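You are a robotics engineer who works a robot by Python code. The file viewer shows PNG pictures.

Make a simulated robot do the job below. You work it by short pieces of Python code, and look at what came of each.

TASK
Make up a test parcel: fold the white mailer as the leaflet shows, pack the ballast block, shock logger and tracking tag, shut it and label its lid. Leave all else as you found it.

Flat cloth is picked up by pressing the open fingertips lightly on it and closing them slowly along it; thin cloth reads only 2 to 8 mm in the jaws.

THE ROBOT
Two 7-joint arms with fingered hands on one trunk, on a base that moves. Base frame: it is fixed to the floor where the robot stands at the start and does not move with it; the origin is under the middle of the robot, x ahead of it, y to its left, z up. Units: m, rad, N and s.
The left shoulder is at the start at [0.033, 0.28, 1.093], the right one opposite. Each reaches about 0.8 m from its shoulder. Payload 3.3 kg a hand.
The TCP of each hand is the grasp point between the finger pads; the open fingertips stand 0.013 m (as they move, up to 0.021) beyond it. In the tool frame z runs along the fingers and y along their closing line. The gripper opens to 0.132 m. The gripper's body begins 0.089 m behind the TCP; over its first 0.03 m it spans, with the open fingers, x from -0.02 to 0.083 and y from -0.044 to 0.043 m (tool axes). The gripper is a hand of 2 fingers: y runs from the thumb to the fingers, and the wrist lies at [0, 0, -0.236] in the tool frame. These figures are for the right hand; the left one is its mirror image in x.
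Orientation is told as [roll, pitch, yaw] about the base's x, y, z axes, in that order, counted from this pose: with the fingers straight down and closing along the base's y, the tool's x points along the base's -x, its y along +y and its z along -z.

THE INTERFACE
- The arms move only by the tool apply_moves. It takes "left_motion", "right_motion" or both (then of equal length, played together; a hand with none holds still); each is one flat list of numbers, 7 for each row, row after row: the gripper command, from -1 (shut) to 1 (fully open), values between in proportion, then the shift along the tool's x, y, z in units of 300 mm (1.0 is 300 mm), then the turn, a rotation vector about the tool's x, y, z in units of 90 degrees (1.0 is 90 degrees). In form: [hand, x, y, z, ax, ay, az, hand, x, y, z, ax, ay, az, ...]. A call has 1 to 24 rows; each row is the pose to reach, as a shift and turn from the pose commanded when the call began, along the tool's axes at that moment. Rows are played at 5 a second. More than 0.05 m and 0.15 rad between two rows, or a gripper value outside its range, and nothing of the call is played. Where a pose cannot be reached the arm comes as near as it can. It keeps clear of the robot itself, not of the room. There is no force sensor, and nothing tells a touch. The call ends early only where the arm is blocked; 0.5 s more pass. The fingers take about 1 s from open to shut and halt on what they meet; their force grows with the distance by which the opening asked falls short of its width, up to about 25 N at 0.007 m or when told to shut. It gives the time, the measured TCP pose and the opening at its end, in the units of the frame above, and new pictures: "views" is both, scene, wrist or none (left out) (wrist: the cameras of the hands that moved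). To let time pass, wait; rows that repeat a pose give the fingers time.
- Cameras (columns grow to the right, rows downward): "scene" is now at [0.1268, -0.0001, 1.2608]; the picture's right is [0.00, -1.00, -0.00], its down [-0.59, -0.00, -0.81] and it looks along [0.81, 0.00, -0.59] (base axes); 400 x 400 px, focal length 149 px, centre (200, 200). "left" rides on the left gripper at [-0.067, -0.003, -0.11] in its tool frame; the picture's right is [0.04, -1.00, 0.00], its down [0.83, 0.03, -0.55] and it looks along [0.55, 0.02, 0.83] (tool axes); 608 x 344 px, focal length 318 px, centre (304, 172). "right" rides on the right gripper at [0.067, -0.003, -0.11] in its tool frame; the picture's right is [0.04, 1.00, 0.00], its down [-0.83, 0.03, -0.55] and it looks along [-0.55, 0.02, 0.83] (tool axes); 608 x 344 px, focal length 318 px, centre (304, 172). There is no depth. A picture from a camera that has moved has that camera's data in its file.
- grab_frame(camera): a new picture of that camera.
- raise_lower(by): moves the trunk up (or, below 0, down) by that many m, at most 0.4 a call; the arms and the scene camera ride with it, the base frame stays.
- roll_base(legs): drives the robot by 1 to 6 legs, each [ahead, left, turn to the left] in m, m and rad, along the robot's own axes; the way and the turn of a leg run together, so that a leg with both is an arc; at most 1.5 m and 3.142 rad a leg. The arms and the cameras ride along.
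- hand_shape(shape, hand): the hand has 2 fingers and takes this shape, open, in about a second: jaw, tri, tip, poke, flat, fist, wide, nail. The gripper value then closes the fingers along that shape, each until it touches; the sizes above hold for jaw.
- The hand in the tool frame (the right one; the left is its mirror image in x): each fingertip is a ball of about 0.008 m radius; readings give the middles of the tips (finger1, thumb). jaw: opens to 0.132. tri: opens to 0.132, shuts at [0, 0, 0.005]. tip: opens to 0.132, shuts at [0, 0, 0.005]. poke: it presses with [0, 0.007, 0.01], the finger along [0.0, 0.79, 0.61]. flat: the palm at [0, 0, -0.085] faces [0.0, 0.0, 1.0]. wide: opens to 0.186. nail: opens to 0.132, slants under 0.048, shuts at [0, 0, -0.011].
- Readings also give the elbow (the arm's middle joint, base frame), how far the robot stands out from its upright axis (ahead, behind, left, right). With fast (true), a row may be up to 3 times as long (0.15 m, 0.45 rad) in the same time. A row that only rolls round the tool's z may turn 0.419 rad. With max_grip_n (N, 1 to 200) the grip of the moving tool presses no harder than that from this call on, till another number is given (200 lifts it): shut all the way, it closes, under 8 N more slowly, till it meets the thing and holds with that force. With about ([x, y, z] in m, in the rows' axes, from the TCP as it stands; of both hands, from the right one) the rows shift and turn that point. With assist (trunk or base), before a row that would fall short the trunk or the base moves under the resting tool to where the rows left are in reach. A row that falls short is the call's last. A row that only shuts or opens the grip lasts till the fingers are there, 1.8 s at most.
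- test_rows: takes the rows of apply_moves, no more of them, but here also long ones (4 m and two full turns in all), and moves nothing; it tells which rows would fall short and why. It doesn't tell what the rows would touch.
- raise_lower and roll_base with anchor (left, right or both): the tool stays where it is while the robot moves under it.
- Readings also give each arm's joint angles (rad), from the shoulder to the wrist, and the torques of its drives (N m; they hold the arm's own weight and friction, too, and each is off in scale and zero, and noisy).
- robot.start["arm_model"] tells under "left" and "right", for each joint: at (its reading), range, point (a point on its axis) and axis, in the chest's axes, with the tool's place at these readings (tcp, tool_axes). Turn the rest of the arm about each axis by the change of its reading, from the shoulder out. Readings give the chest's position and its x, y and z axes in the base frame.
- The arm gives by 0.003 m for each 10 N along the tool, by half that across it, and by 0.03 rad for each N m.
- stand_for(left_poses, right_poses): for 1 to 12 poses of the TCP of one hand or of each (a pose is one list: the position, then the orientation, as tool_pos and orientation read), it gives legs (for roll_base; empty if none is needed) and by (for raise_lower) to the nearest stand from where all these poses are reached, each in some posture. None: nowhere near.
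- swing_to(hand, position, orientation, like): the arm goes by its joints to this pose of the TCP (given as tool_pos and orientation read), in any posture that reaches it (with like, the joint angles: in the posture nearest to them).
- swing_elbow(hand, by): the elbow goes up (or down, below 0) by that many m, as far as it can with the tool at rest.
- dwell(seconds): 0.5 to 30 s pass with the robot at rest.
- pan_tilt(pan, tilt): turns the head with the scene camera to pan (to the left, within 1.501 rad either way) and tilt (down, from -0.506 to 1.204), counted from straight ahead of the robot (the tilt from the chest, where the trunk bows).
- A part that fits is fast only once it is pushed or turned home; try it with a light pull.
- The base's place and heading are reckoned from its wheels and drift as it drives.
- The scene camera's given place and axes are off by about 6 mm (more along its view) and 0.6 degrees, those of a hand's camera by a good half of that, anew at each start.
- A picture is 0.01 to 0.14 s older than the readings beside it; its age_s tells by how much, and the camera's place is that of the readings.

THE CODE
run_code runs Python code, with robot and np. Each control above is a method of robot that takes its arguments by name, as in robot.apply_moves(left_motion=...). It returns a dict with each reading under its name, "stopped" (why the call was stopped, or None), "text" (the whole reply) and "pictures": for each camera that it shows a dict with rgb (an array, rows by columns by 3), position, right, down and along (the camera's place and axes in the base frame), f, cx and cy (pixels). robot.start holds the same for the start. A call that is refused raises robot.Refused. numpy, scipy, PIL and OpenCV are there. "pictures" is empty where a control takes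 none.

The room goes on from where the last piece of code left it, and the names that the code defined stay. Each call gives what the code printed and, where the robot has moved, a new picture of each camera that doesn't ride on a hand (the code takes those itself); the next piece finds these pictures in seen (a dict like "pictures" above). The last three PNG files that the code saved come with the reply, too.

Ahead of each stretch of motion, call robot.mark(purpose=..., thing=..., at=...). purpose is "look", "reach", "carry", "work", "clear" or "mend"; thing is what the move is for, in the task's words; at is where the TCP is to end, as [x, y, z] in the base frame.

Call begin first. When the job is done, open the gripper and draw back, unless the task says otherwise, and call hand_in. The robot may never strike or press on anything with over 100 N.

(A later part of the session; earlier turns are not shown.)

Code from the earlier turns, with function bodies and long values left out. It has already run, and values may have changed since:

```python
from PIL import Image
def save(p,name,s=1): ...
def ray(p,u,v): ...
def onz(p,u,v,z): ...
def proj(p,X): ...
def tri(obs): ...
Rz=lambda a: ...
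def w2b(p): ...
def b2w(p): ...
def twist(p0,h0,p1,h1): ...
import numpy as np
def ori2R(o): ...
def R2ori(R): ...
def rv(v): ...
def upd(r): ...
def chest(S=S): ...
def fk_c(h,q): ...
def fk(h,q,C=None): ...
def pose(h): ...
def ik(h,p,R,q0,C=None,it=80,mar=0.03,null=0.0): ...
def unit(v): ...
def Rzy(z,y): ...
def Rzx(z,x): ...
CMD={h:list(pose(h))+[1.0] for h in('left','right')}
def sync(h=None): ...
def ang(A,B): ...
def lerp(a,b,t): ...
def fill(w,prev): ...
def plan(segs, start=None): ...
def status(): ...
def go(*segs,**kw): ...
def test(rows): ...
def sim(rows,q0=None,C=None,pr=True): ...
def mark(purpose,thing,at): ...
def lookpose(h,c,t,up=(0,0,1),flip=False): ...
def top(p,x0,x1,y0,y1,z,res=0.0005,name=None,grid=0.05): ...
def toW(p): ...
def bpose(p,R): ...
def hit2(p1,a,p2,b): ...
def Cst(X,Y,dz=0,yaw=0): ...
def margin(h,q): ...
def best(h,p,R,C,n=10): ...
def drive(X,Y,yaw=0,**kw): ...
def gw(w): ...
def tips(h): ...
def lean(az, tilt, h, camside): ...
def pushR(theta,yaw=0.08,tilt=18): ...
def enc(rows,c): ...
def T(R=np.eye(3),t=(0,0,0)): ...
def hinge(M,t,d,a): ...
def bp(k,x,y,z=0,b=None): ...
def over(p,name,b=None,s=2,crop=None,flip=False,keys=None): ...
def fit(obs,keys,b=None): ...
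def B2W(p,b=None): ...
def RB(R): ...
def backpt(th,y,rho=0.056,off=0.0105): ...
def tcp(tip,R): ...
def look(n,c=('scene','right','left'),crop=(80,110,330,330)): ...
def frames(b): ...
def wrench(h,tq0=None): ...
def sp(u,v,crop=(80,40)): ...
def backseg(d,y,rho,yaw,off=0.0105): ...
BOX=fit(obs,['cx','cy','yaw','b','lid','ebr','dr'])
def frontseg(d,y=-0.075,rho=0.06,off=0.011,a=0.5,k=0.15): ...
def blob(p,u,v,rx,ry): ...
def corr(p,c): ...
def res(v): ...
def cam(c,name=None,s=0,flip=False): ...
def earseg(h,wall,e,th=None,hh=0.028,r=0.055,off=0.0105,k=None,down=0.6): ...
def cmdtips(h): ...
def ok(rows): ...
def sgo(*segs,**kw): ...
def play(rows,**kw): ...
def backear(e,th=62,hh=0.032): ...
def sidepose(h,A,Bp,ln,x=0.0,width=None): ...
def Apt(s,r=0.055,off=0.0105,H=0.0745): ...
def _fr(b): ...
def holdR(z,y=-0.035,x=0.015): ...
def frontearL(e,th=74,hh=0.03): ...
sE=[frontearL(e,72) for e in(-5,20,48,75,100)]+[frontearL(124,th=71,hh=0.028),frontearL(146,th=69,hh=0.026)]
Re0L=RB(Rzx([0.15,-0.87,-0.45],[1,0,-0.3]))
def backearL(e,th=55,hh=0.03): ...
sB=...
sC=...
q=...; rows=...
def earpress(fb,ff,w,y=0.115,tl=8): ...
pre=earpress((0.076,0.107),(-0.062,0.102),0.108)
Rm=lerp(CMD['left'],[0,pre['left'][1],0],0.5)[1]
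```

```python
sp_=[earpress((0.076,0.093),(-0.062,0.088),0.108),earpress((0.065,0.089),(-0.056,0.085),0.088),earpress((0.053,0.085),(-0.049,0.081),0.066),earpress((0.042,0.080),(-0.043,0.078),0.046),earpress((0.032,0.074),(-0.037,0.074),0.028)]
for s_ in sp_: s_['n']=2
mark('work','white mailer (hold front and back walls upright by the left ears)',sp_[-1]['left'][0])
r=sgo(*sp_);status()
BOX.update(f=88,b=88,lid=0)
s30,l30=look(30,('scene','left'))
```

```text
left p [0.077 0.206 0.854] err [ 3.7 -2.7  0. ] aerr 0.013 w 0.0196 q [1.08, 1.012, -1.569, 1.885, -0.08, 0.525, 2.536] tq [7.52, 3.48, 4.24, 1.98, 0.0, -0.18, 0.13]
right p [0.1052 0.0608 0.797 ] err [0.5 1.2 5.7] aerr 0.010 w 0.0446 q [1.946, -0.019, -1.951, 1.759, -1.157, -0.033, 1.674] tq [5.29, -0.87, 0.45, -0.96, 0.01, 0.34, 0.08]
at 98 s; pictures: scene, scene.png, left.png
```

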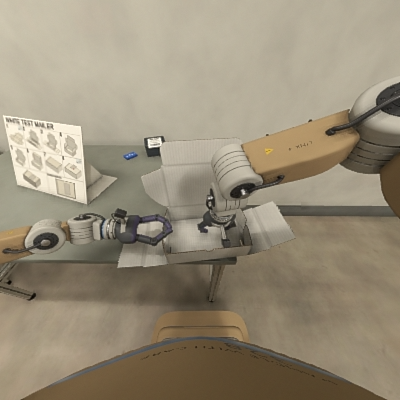

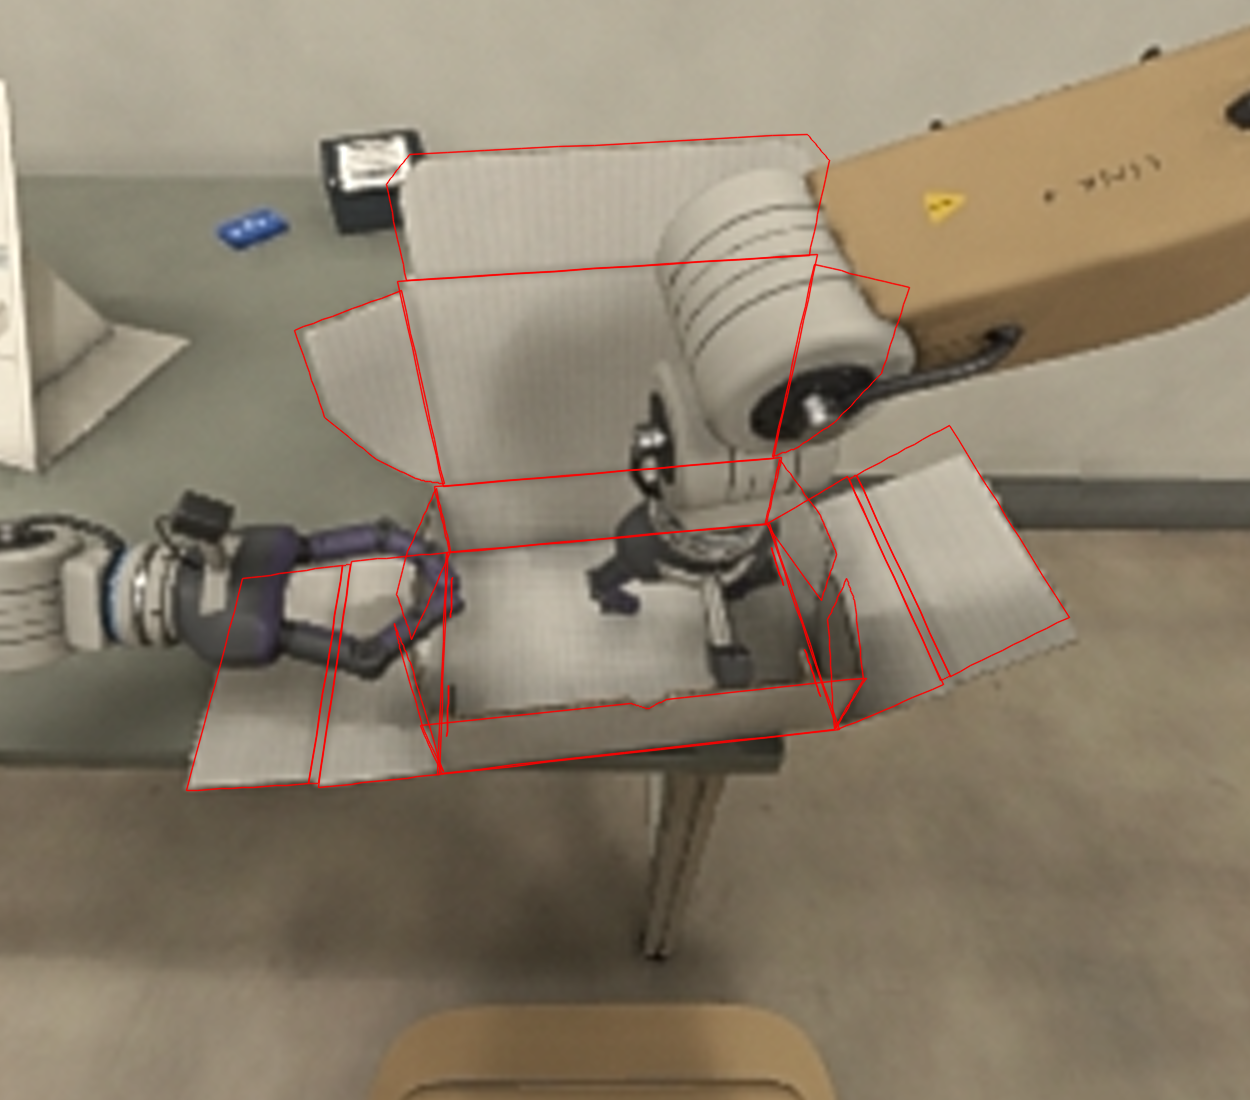

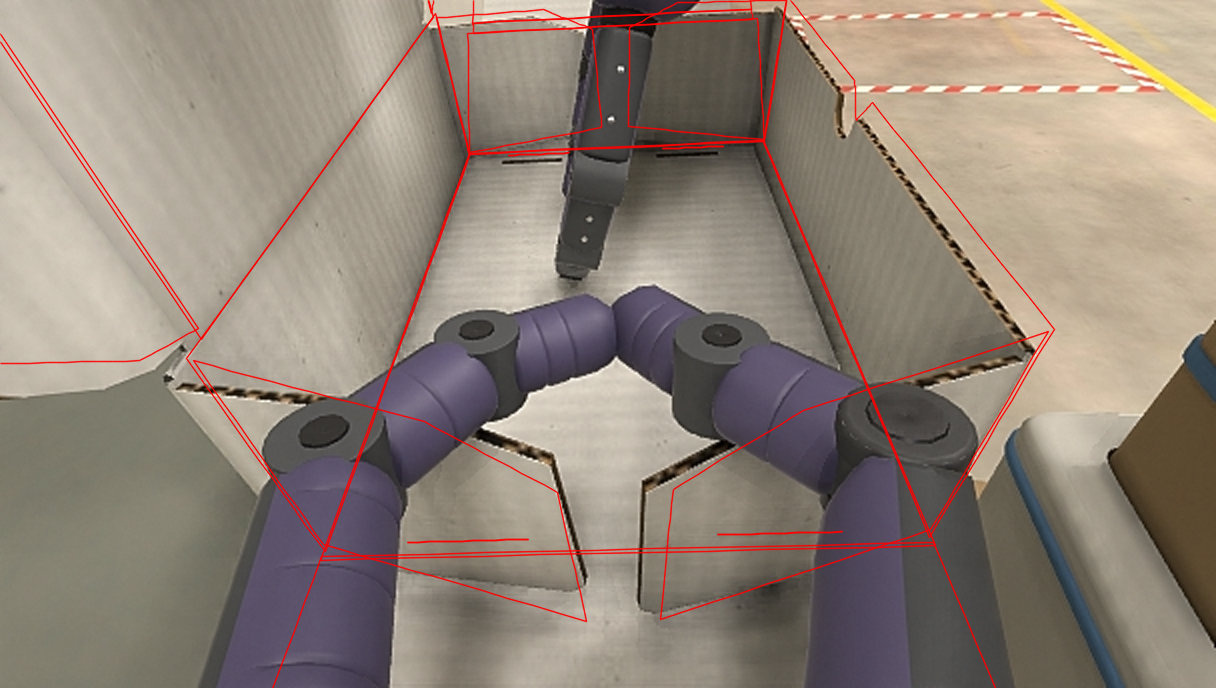

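```python
BOX['cy']-=0.0005
sp=lambda A,Bp,ln,**k: sidepose('right',A,Bp,ln,**k)
pl=CMD['left'][0]
segs=[dict(**holdR(0.03),left=(pl+[0,0,-0.0015],)),holdR(0.125,-0.08),sp((0.075,0.17),(0.125,0.135),0.35),sp((0.16,0.115),(0.167,0.05),0.45),sp((0.16,0.055),(0.16,-0.015),0.5),sp((0.112,0.048),(0.112,-0.022),0.5)]
mark('reach','white mailer (right side wall)',segs[-1]['right'][0])
r=sgo(*segs)
st1=[sp((w,z+0.07),(w,z),ln) for w,z,ln in[(0.095,0.0,0.48),(0.065,0.03,0.45),(0.035,0.05,0.42),(0.0125,0.056,0.4)]]
st2=[sp(Apt(s,r_,H=0.072),(0.0125,zb),ln) for s,r_,zb,ln in[(22,.052,.056,.38),(45,.052,.056,.35),(68,.052,.055,.3),(90,.052,.052,.28),(112,.052,.047,.25),(135,.051,.04,.22),(158,.05,.032,.2),(172,.049,.027,.2)]]
mark('work','white mailer (roll the right side wall over the ears)',st2[-1]['right'][0])
r=sgo(*(st1+st2[:4]));status()
BOX.update(sr=90,pr=45,ir=45,ebr=90,efr=90,ebl=78,efl=76)
s31,r31,l31=look(31)
```

```text
left p [0.0764 0.2077 0.858 ] err [ 3.1 -1.   5.5] aerr 0.012 w 0.0226 q [1.087, 1.019, -1.564, 1.897, -0.086, 0.525, 2.545] tq [3.7, 4.31, 0.0, -0.62, -2.65, -1.62, 0.03]
right p [ 0.097  -0.01    0.8597] err [0.2 0.4 2.5] aerr 0.006 w 0.0596 q [2.059, 0.696, -2.011, 2.169, -0.747, -0.016, 1.438] tq [8.31, -3.03, 4.19, -2.11, 0.49, -0.08, 0.06]
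at 107 s; pictures: scene, scene.png, right.png, left.png
```

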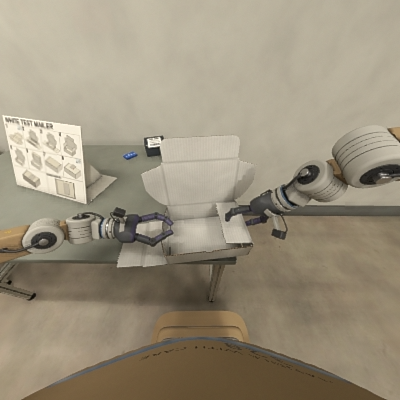

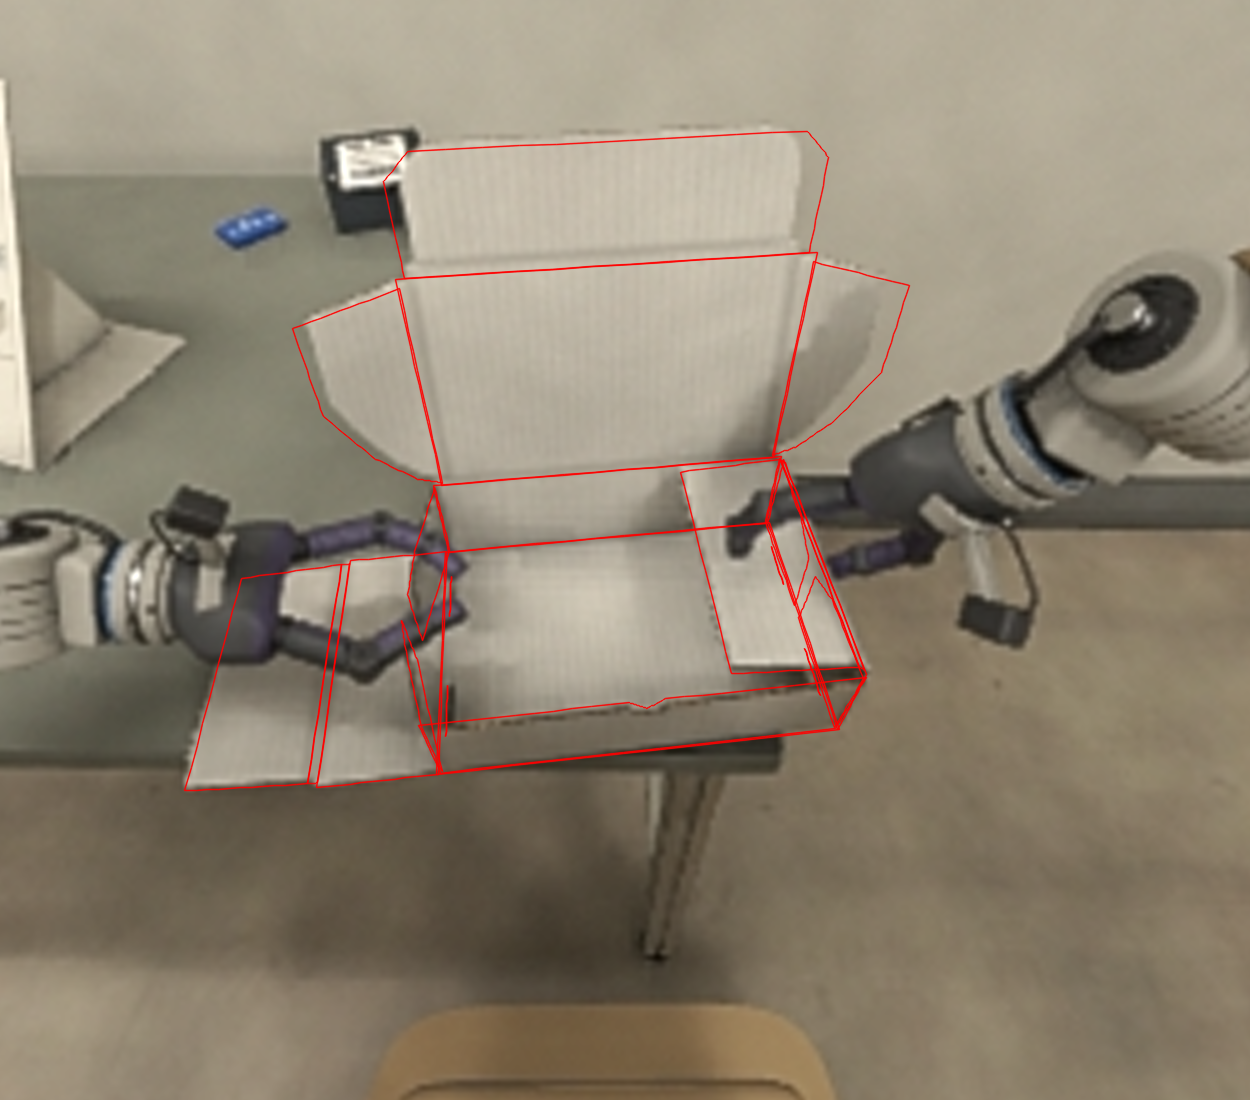

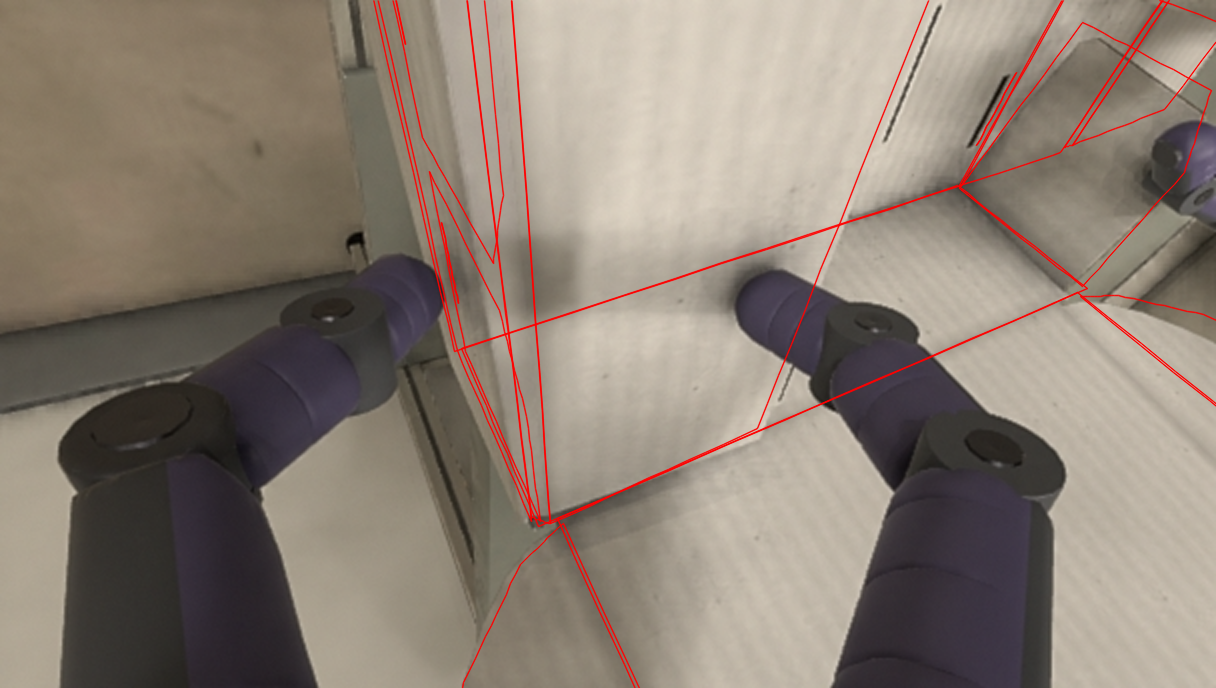

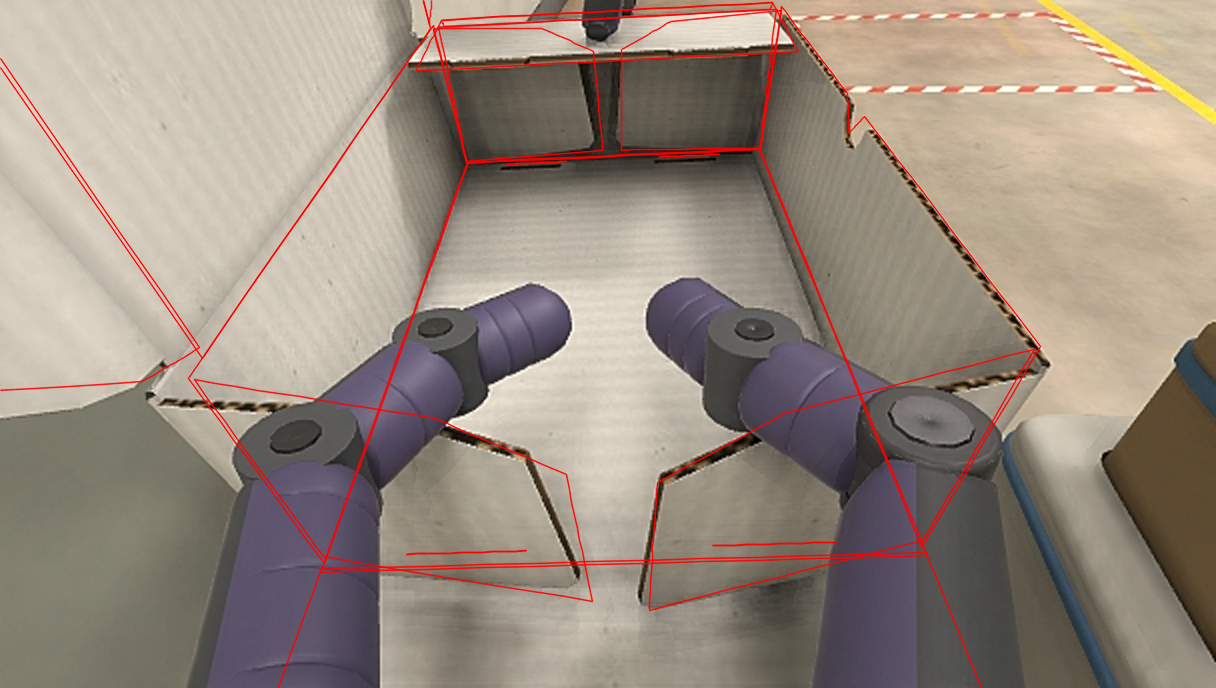

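```python
e2=earpress((0.028,0.072),(-0.036,0.073),0.010)
r=sgo(dict(**e2,n=2));status()
r=sgo(*st2[4:7]);status()
BOX.update(pr=79,ir=79)
s32,r32,l32=look(32)
```

```text
left p [0.0758 0.2057 0.8524] err [ 4.  -2.3 -0.1] aerr 0.008 w 0.0062 q [1.077, 1.012, -1.566, 1.89, -0.082, 0.529, 2.552] tq [7.05, 3.76, 4.11, 1.53, -0.13, -0.32, 0.09]
right p [ 0.0973 -0.0098  0.8595] err [0.5 0.6 2.3] aerr 0.007 w 0.0625 q [2.059, 0.696, -2.011, 2.171, -0.747, -0.016, 1.442] tq [8.39, -2.37, 4.11, -1.4, 0.53, -0.13, 0.04]
left p [0.075  0.206  0.8543] err [ 3.2 -2.   1.8] aerr 0.008 w 0.0071 q [1.073, 1.011, -1.567, 1.885, -0.08, 0.529, 2.548] tq [7.04, 3.65, 3.17, 1.03, -0.79, -0.93, 0.09]
right p [ 0.0976 -0.0173  0.8216] err [-0.5  1.7  1.8] aerr 0.004 w 0.0325 q [2.115, 0.176, -2.079, 1.957, -1.054, 0.089, 1.628] tq [8.29, 0.27, 2.0, -1.94, -0.51, -0.01, 0.09]
at 109 s; pictures: scene, scene.png, right.png, left.png
```

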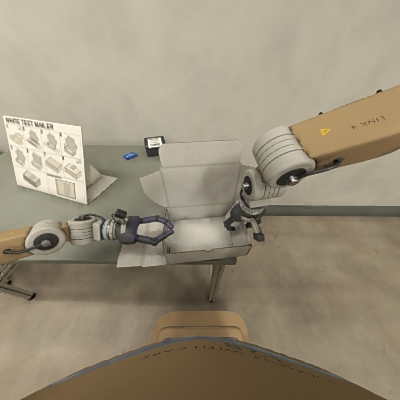

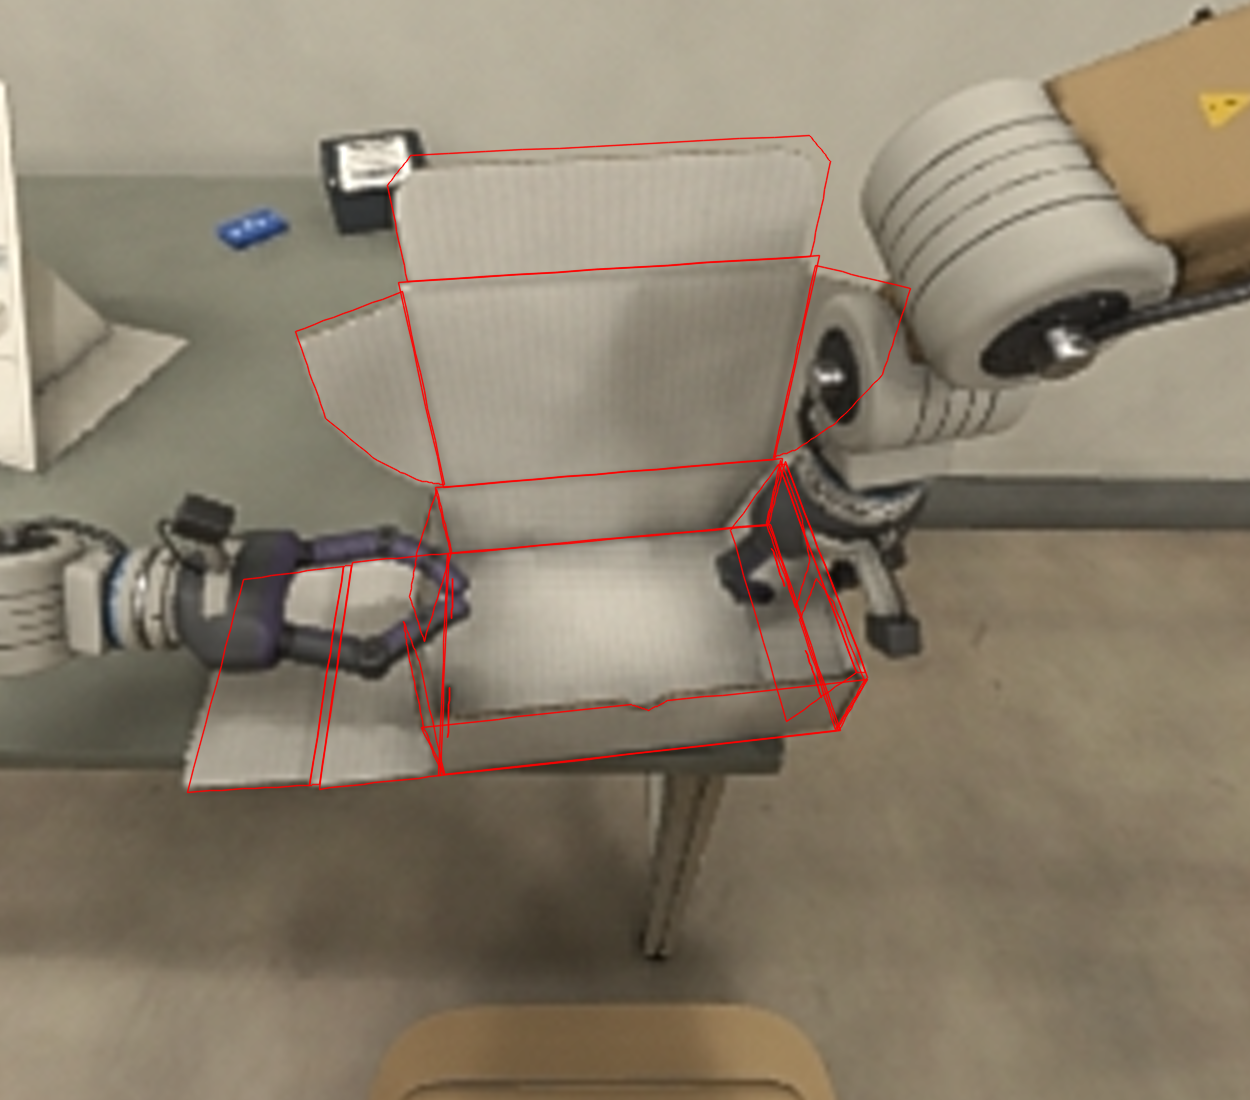

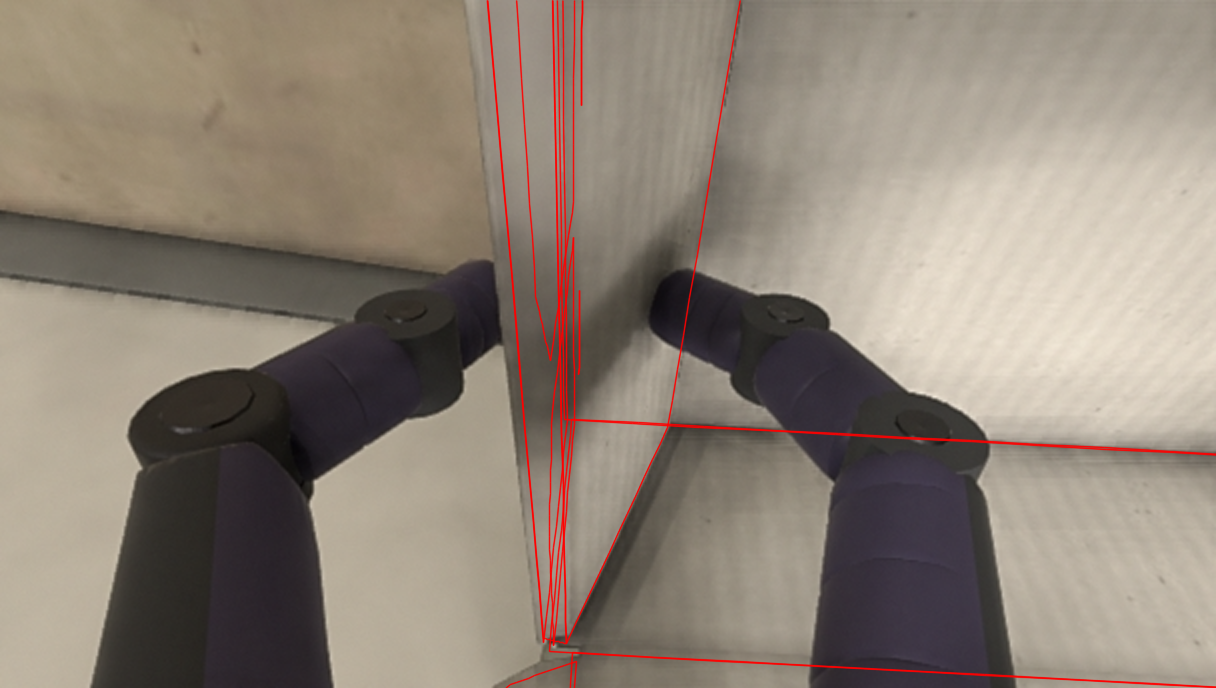

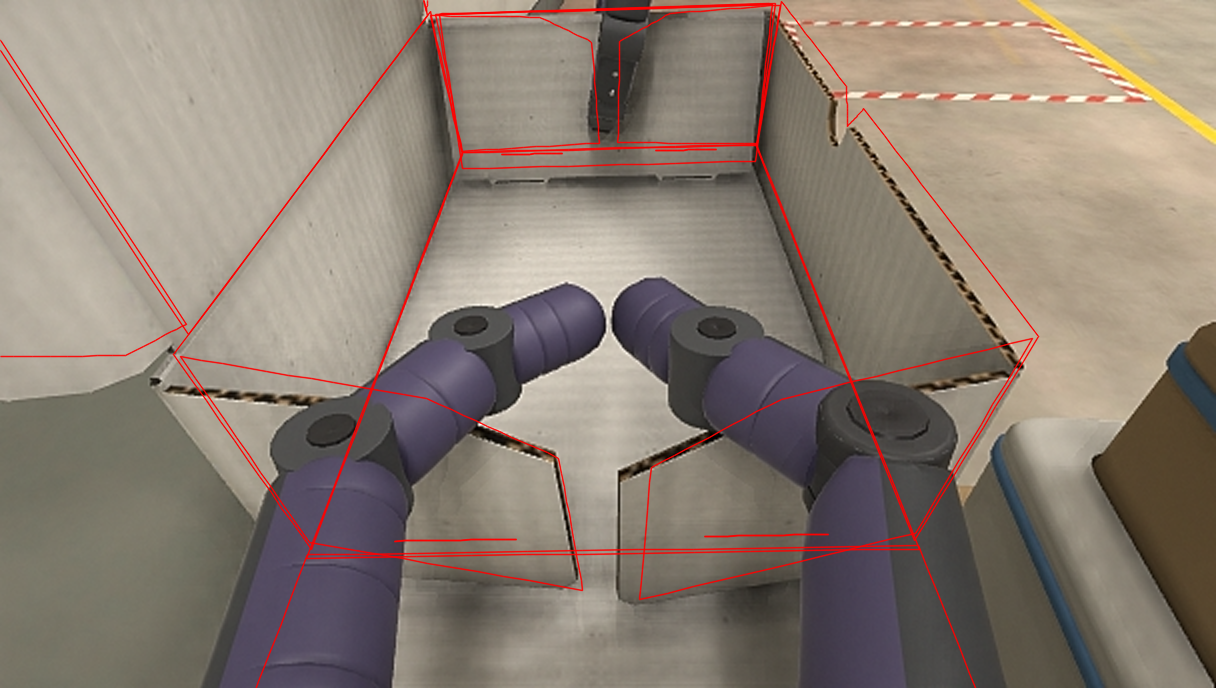

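```python
pin=sp((-0.014,0.027),(0.010,0.027),0.2,width=0.0)
r=sgo(dict(**sp((-0.022,0.028),(0.012,0.029),0.2),n=2),dict(**pin,n=3));status();print(r['text'])
BOX.update(pr=90,ir=90)
s33,r33,l33=look(33)
Image.fromarray(l33['rgb'][0:130,190:430]).resize((1440,780),Image.LANCZOS).save('z.png')
```

```text
left p [0.0752 0.2059 0.8544] err [ 3.4 -2.1  1.9] aerr 0.008 w 0.008 q [1.073, 1.009, -1.567, 1.883, -0.08, 0.531, 2.548] tq [6.51, 3.81, 3.01, 1.03, -0.81, -0.75, 0.08]
right p [ 0.1   -0.026  0.818] err [1.  2.  2.6] aerr 0.002 w 0.0241 q [2.105, 0.23, -2.089, 1.983, -1.033, 0.061, 1.602] tq [7.68, 0.14, 1.45, -1.67, -0.79, 0.07, 0.09]
time: 110.5
left_tool_pos: [0.5221, 0.5252, 0.8544]
left_orientation: [-0.054, -1.428, -2.38]
left_width: 0.008
left_shape: jaw
left_fingertips: [[-0.0005, 0.0083, 0.0042], [0.0005, -0.0109, 0.0038]]
left_joint angles: [1.073, 1.009, -1.567, 1.883, -0.08, 0.531, 2.548]
left_joint torques: [6.51, 3.81, 3.01, 1.03, -0.81, -0.75, 0.08]
left_elbow: [0.7607, 0.9174, 0.9981]
right_tool_pos: [0.3455, 0.373, 0.818]
right_orientation: [-0.001, -0.201, -0.865]
right_width: 0.0241
right_shape: jaw
right_fingertips: [[-0.0002, 0.0174, 0.0031], [-0.0004, -0.0167, 0.0021]]
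right_joint angles: [2.105, 0.23, -2.089, 1.983, -1.033, 0.061, 1.602]
right_joint torques: [7.68, 0.14, 1.45, -1.67, -0.79, 0.07, 0.09]
right_elbow: [0.1384, 0.3527, 1.2122]
right joints allow a turn about the tool's z of: [1.396, -4.712]
trunk travel left (down, up): [-0.375, 0.386]
robot x, y, heading: [0.2347, 0.7823, -0.968]
stands out: [0.422, 0.302, 0.577, 0.387]
chest position: [0.2445, 0.7681, 1.0925]
chest axes: [[0.5664, -0.8215, -0.0663], [0.8232, 0.5677, -0.0017], [0.039, -0.0536, 0.9978]]
head pan, tilt: [-0.002, 0.801]
at 111 s; pictures: scene, right.png, left.png, z.png
```

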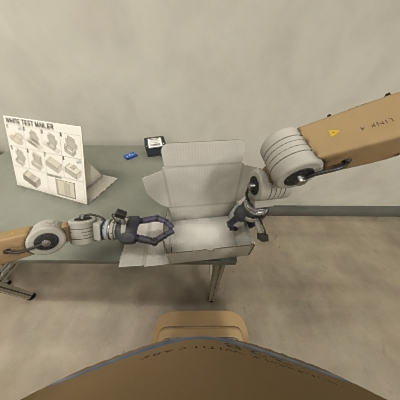

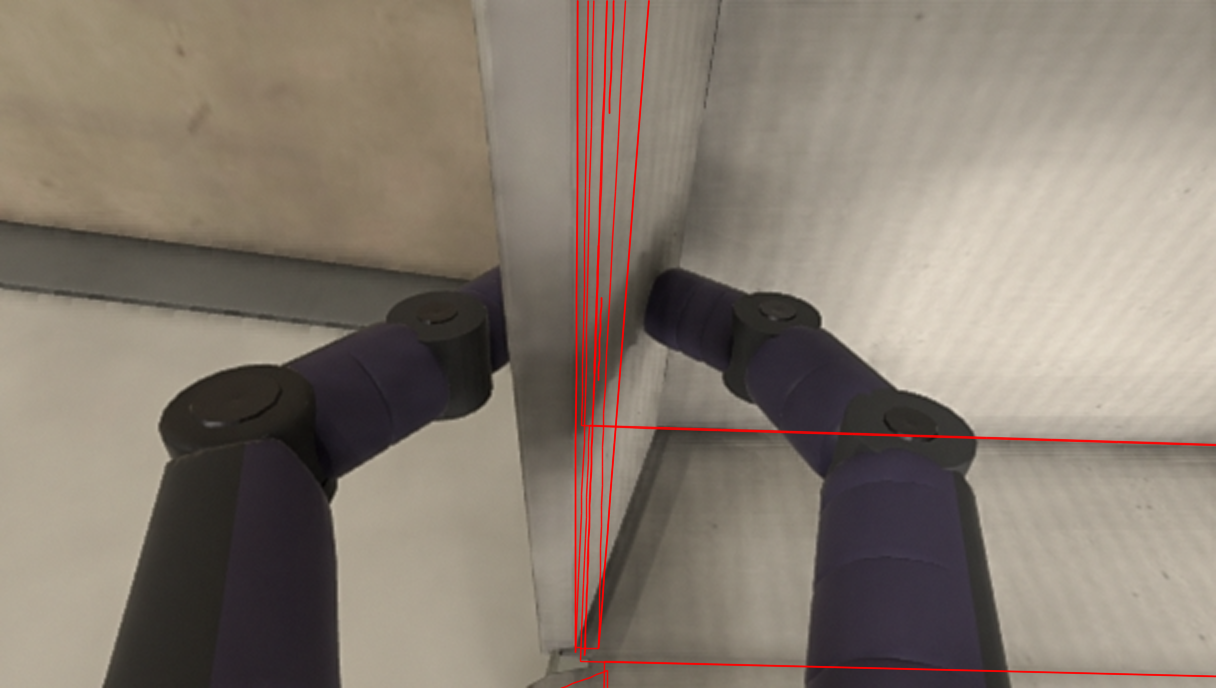

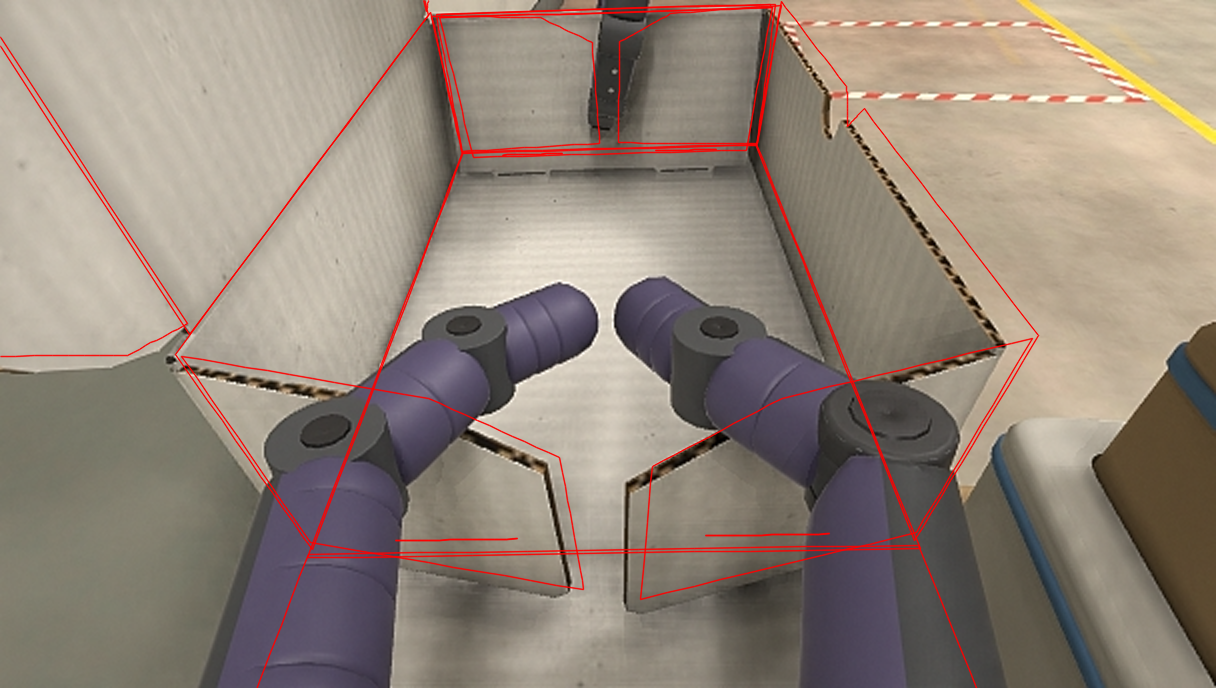

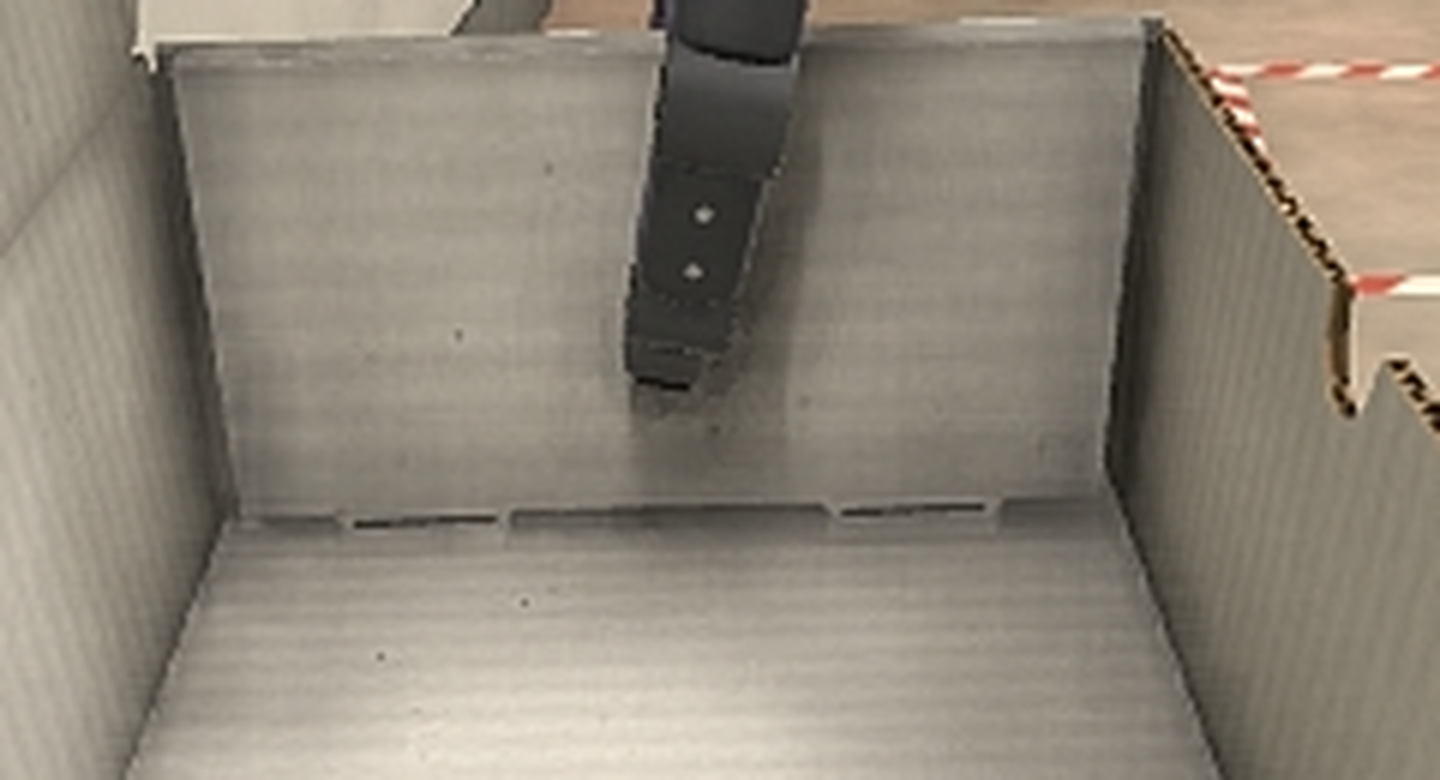

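```python
def pinpose(h,w,z,phi,ln=0.2,width=0.0):
    d=0.012*np.array([-np.cos(phi),np.sin(phi)])
    return sidepose(h,np.array([w,z])+d,np.array([w,z])-d,ln,width=width)
r=sgo(dict(**pinpose('right',-0.003,0.028,0.28),n=4));status()
s34,r34,l34=look(34,('scene','right','left'))
Image.fromarray(l34['rgb'][0:130,190:430]).resize((1440,780),Image.LANCZOS).save('z.png')
```

```text
left p [0.0753 0.2055 0.8544] err [ 3.5 -2.5  1.9] aerr 0.009 w 0.008 q [1.075, 1.011, -1.567, 1.885, -0.08, 0.532, 2.55] tq [6.19, 4.0, 3.01, 1.1, -0.74, -0.78, 0.07]
right p [ 0.0987 -0.0282  0.8168] err [-0.4  0.1  0.6] aerr 0.013 w 0.0234 q [2.054, 0.517, -2.098, 2.056, -0.834, 0.021, 1.44] tq [8.21, -1.6, 3.29, -1.57, 0.28, 0.12, 0.09]
at 112 s; pictures: scene, right.png, left.png, z.png
```

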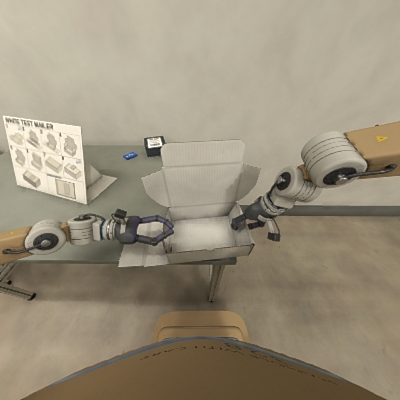

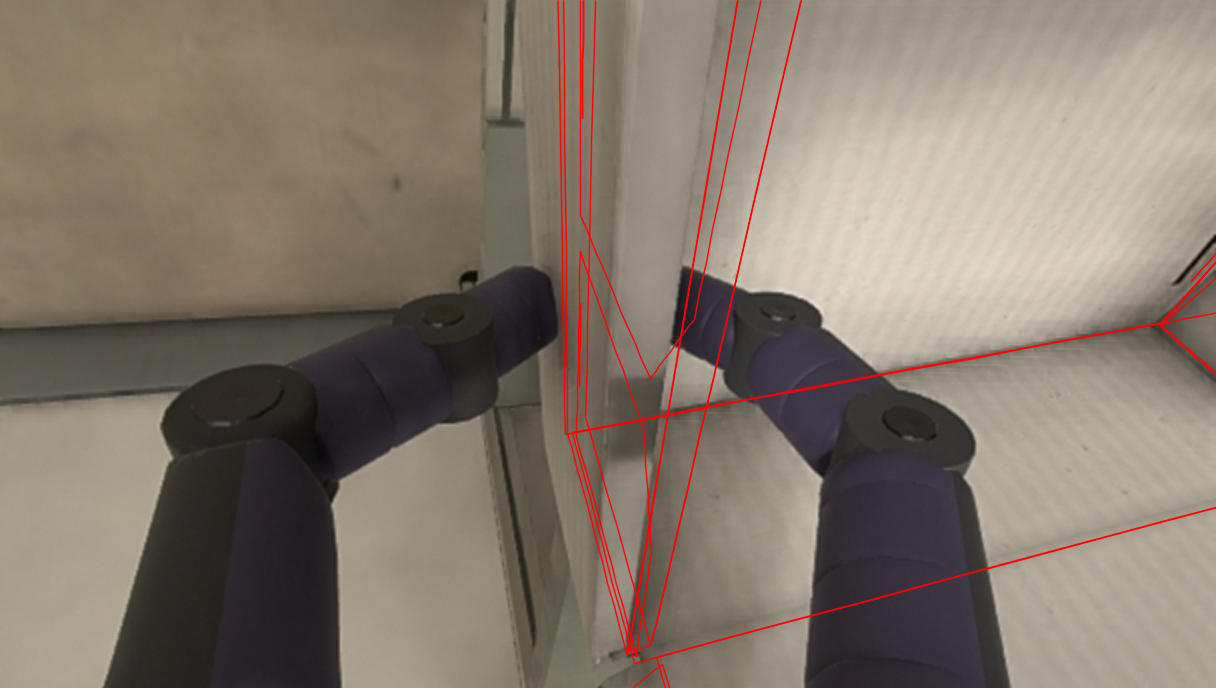

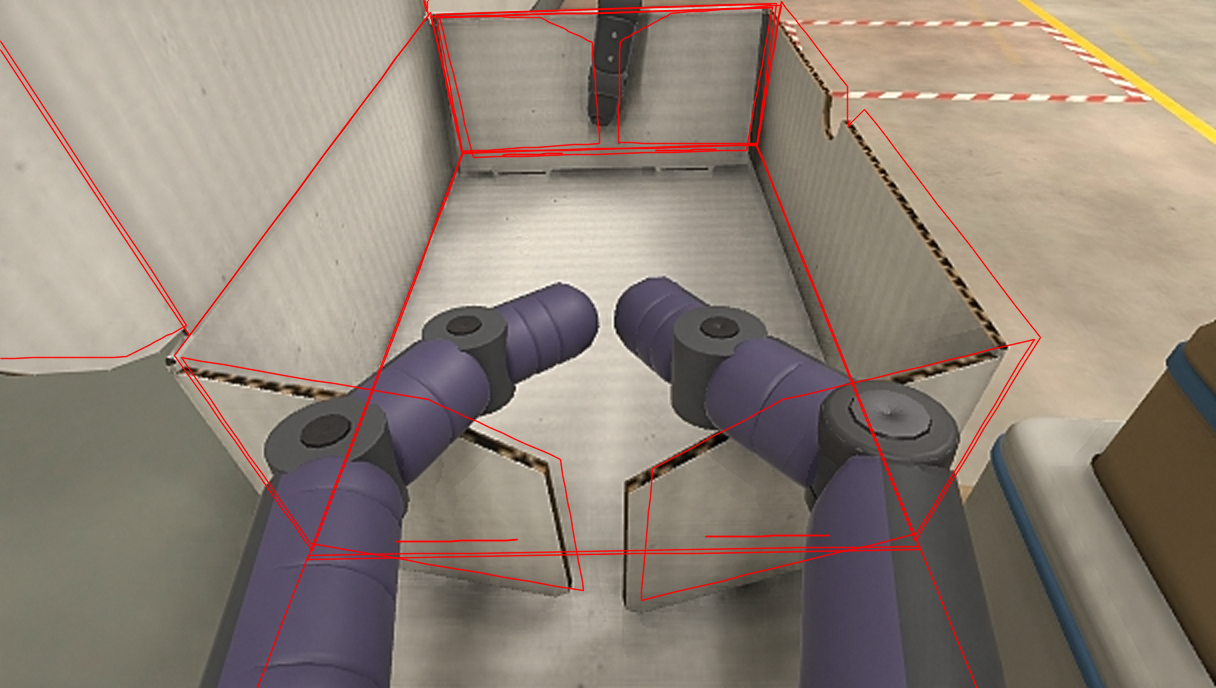

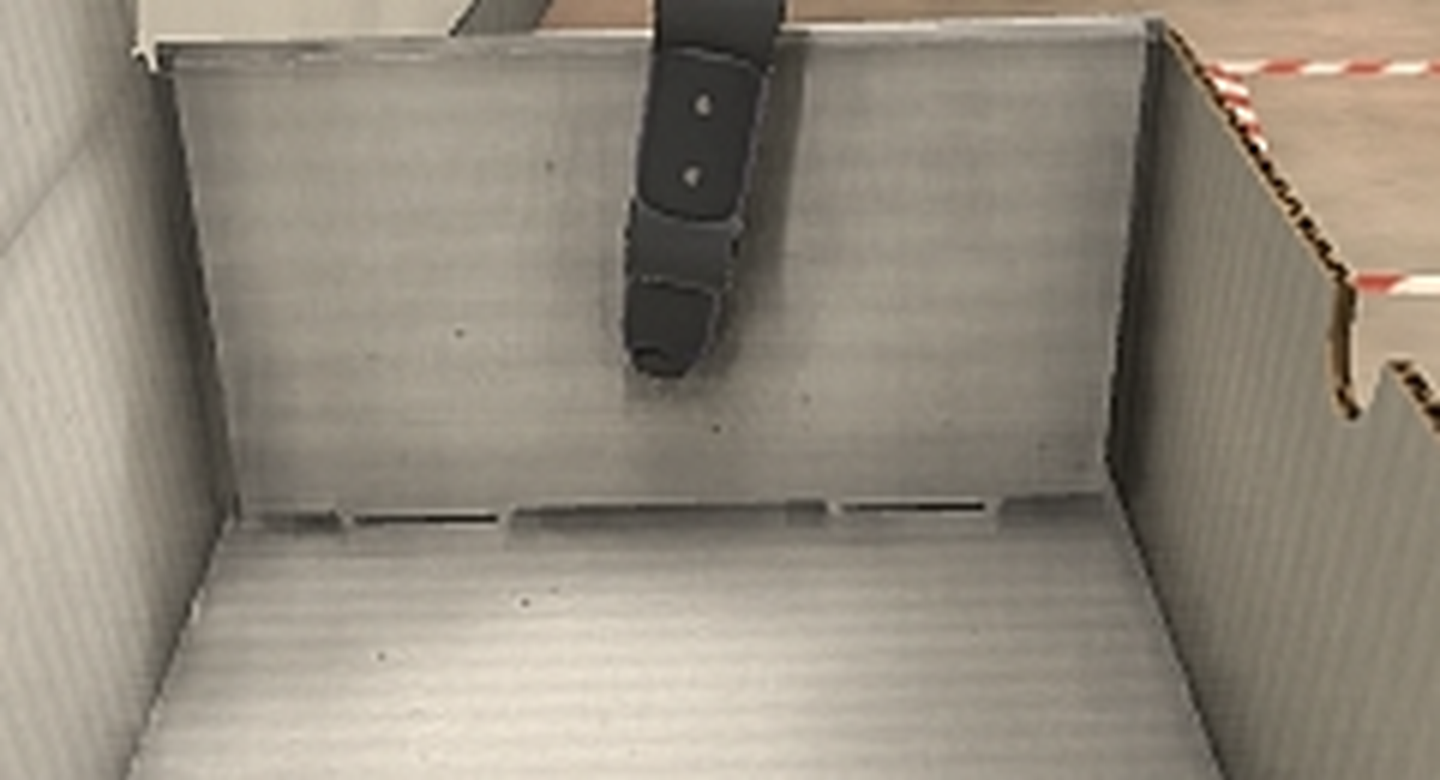

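```python
def W2B(p,b=None):
    b=b or BOX;return Rz(-b['yaw'])@(np.array(p)-[b['cx'],b['cy'],b['z']])
X,e=tri([(l33,235/6+190,517/6),(r33,655/2,428/2)]);print('inner bottom back',W2B(X),e)
X,e=tri([(l33,175/6+190,68/6),(r33,577/2,650/2)]);print('inner top back',W2B(X),e)
X,e=tri([(l33,160/6+190,45/6),(r33,540/2,652/2)]);print('outer top back',W2B(X),e)
print('tips',[W2B(t) for t in tips('right')])
Image.fromarray(r33['rgb'][0:344,220:400]).resize((720,1376),Image.LANCZOS).save('a.png')
Image.fromarray(r34['rgb'][200:344,240:400]).resize((960,864),Image.LANCZOS).save('b.png')
Image.fromarray(s34['rgb'][190:270,200:280]).resize((960,960),Image.LANCZOS).save('c.png')
```

```text
inner bottom back [ 0.0815 -0.1011  0.0004] [array([-0.3, -0.4]), array([ 0.1, -0.7])]
inner top back [ 0.0829 -0.1238  0.0699] [array([-0.7, -1.6]), array([ 0.6, -3.2])]
outer top back [ 0.0869 -0.1336  0.0702] [array([-0.3, -0.7]), array([ 0.2, -1.3])]
tips [array([-0.0006, -0.1042,  0.0335]), array([-0.0017, -0.1342,  0.0288])]
at 112 s; pictures: a.png, b.png, c.png
```

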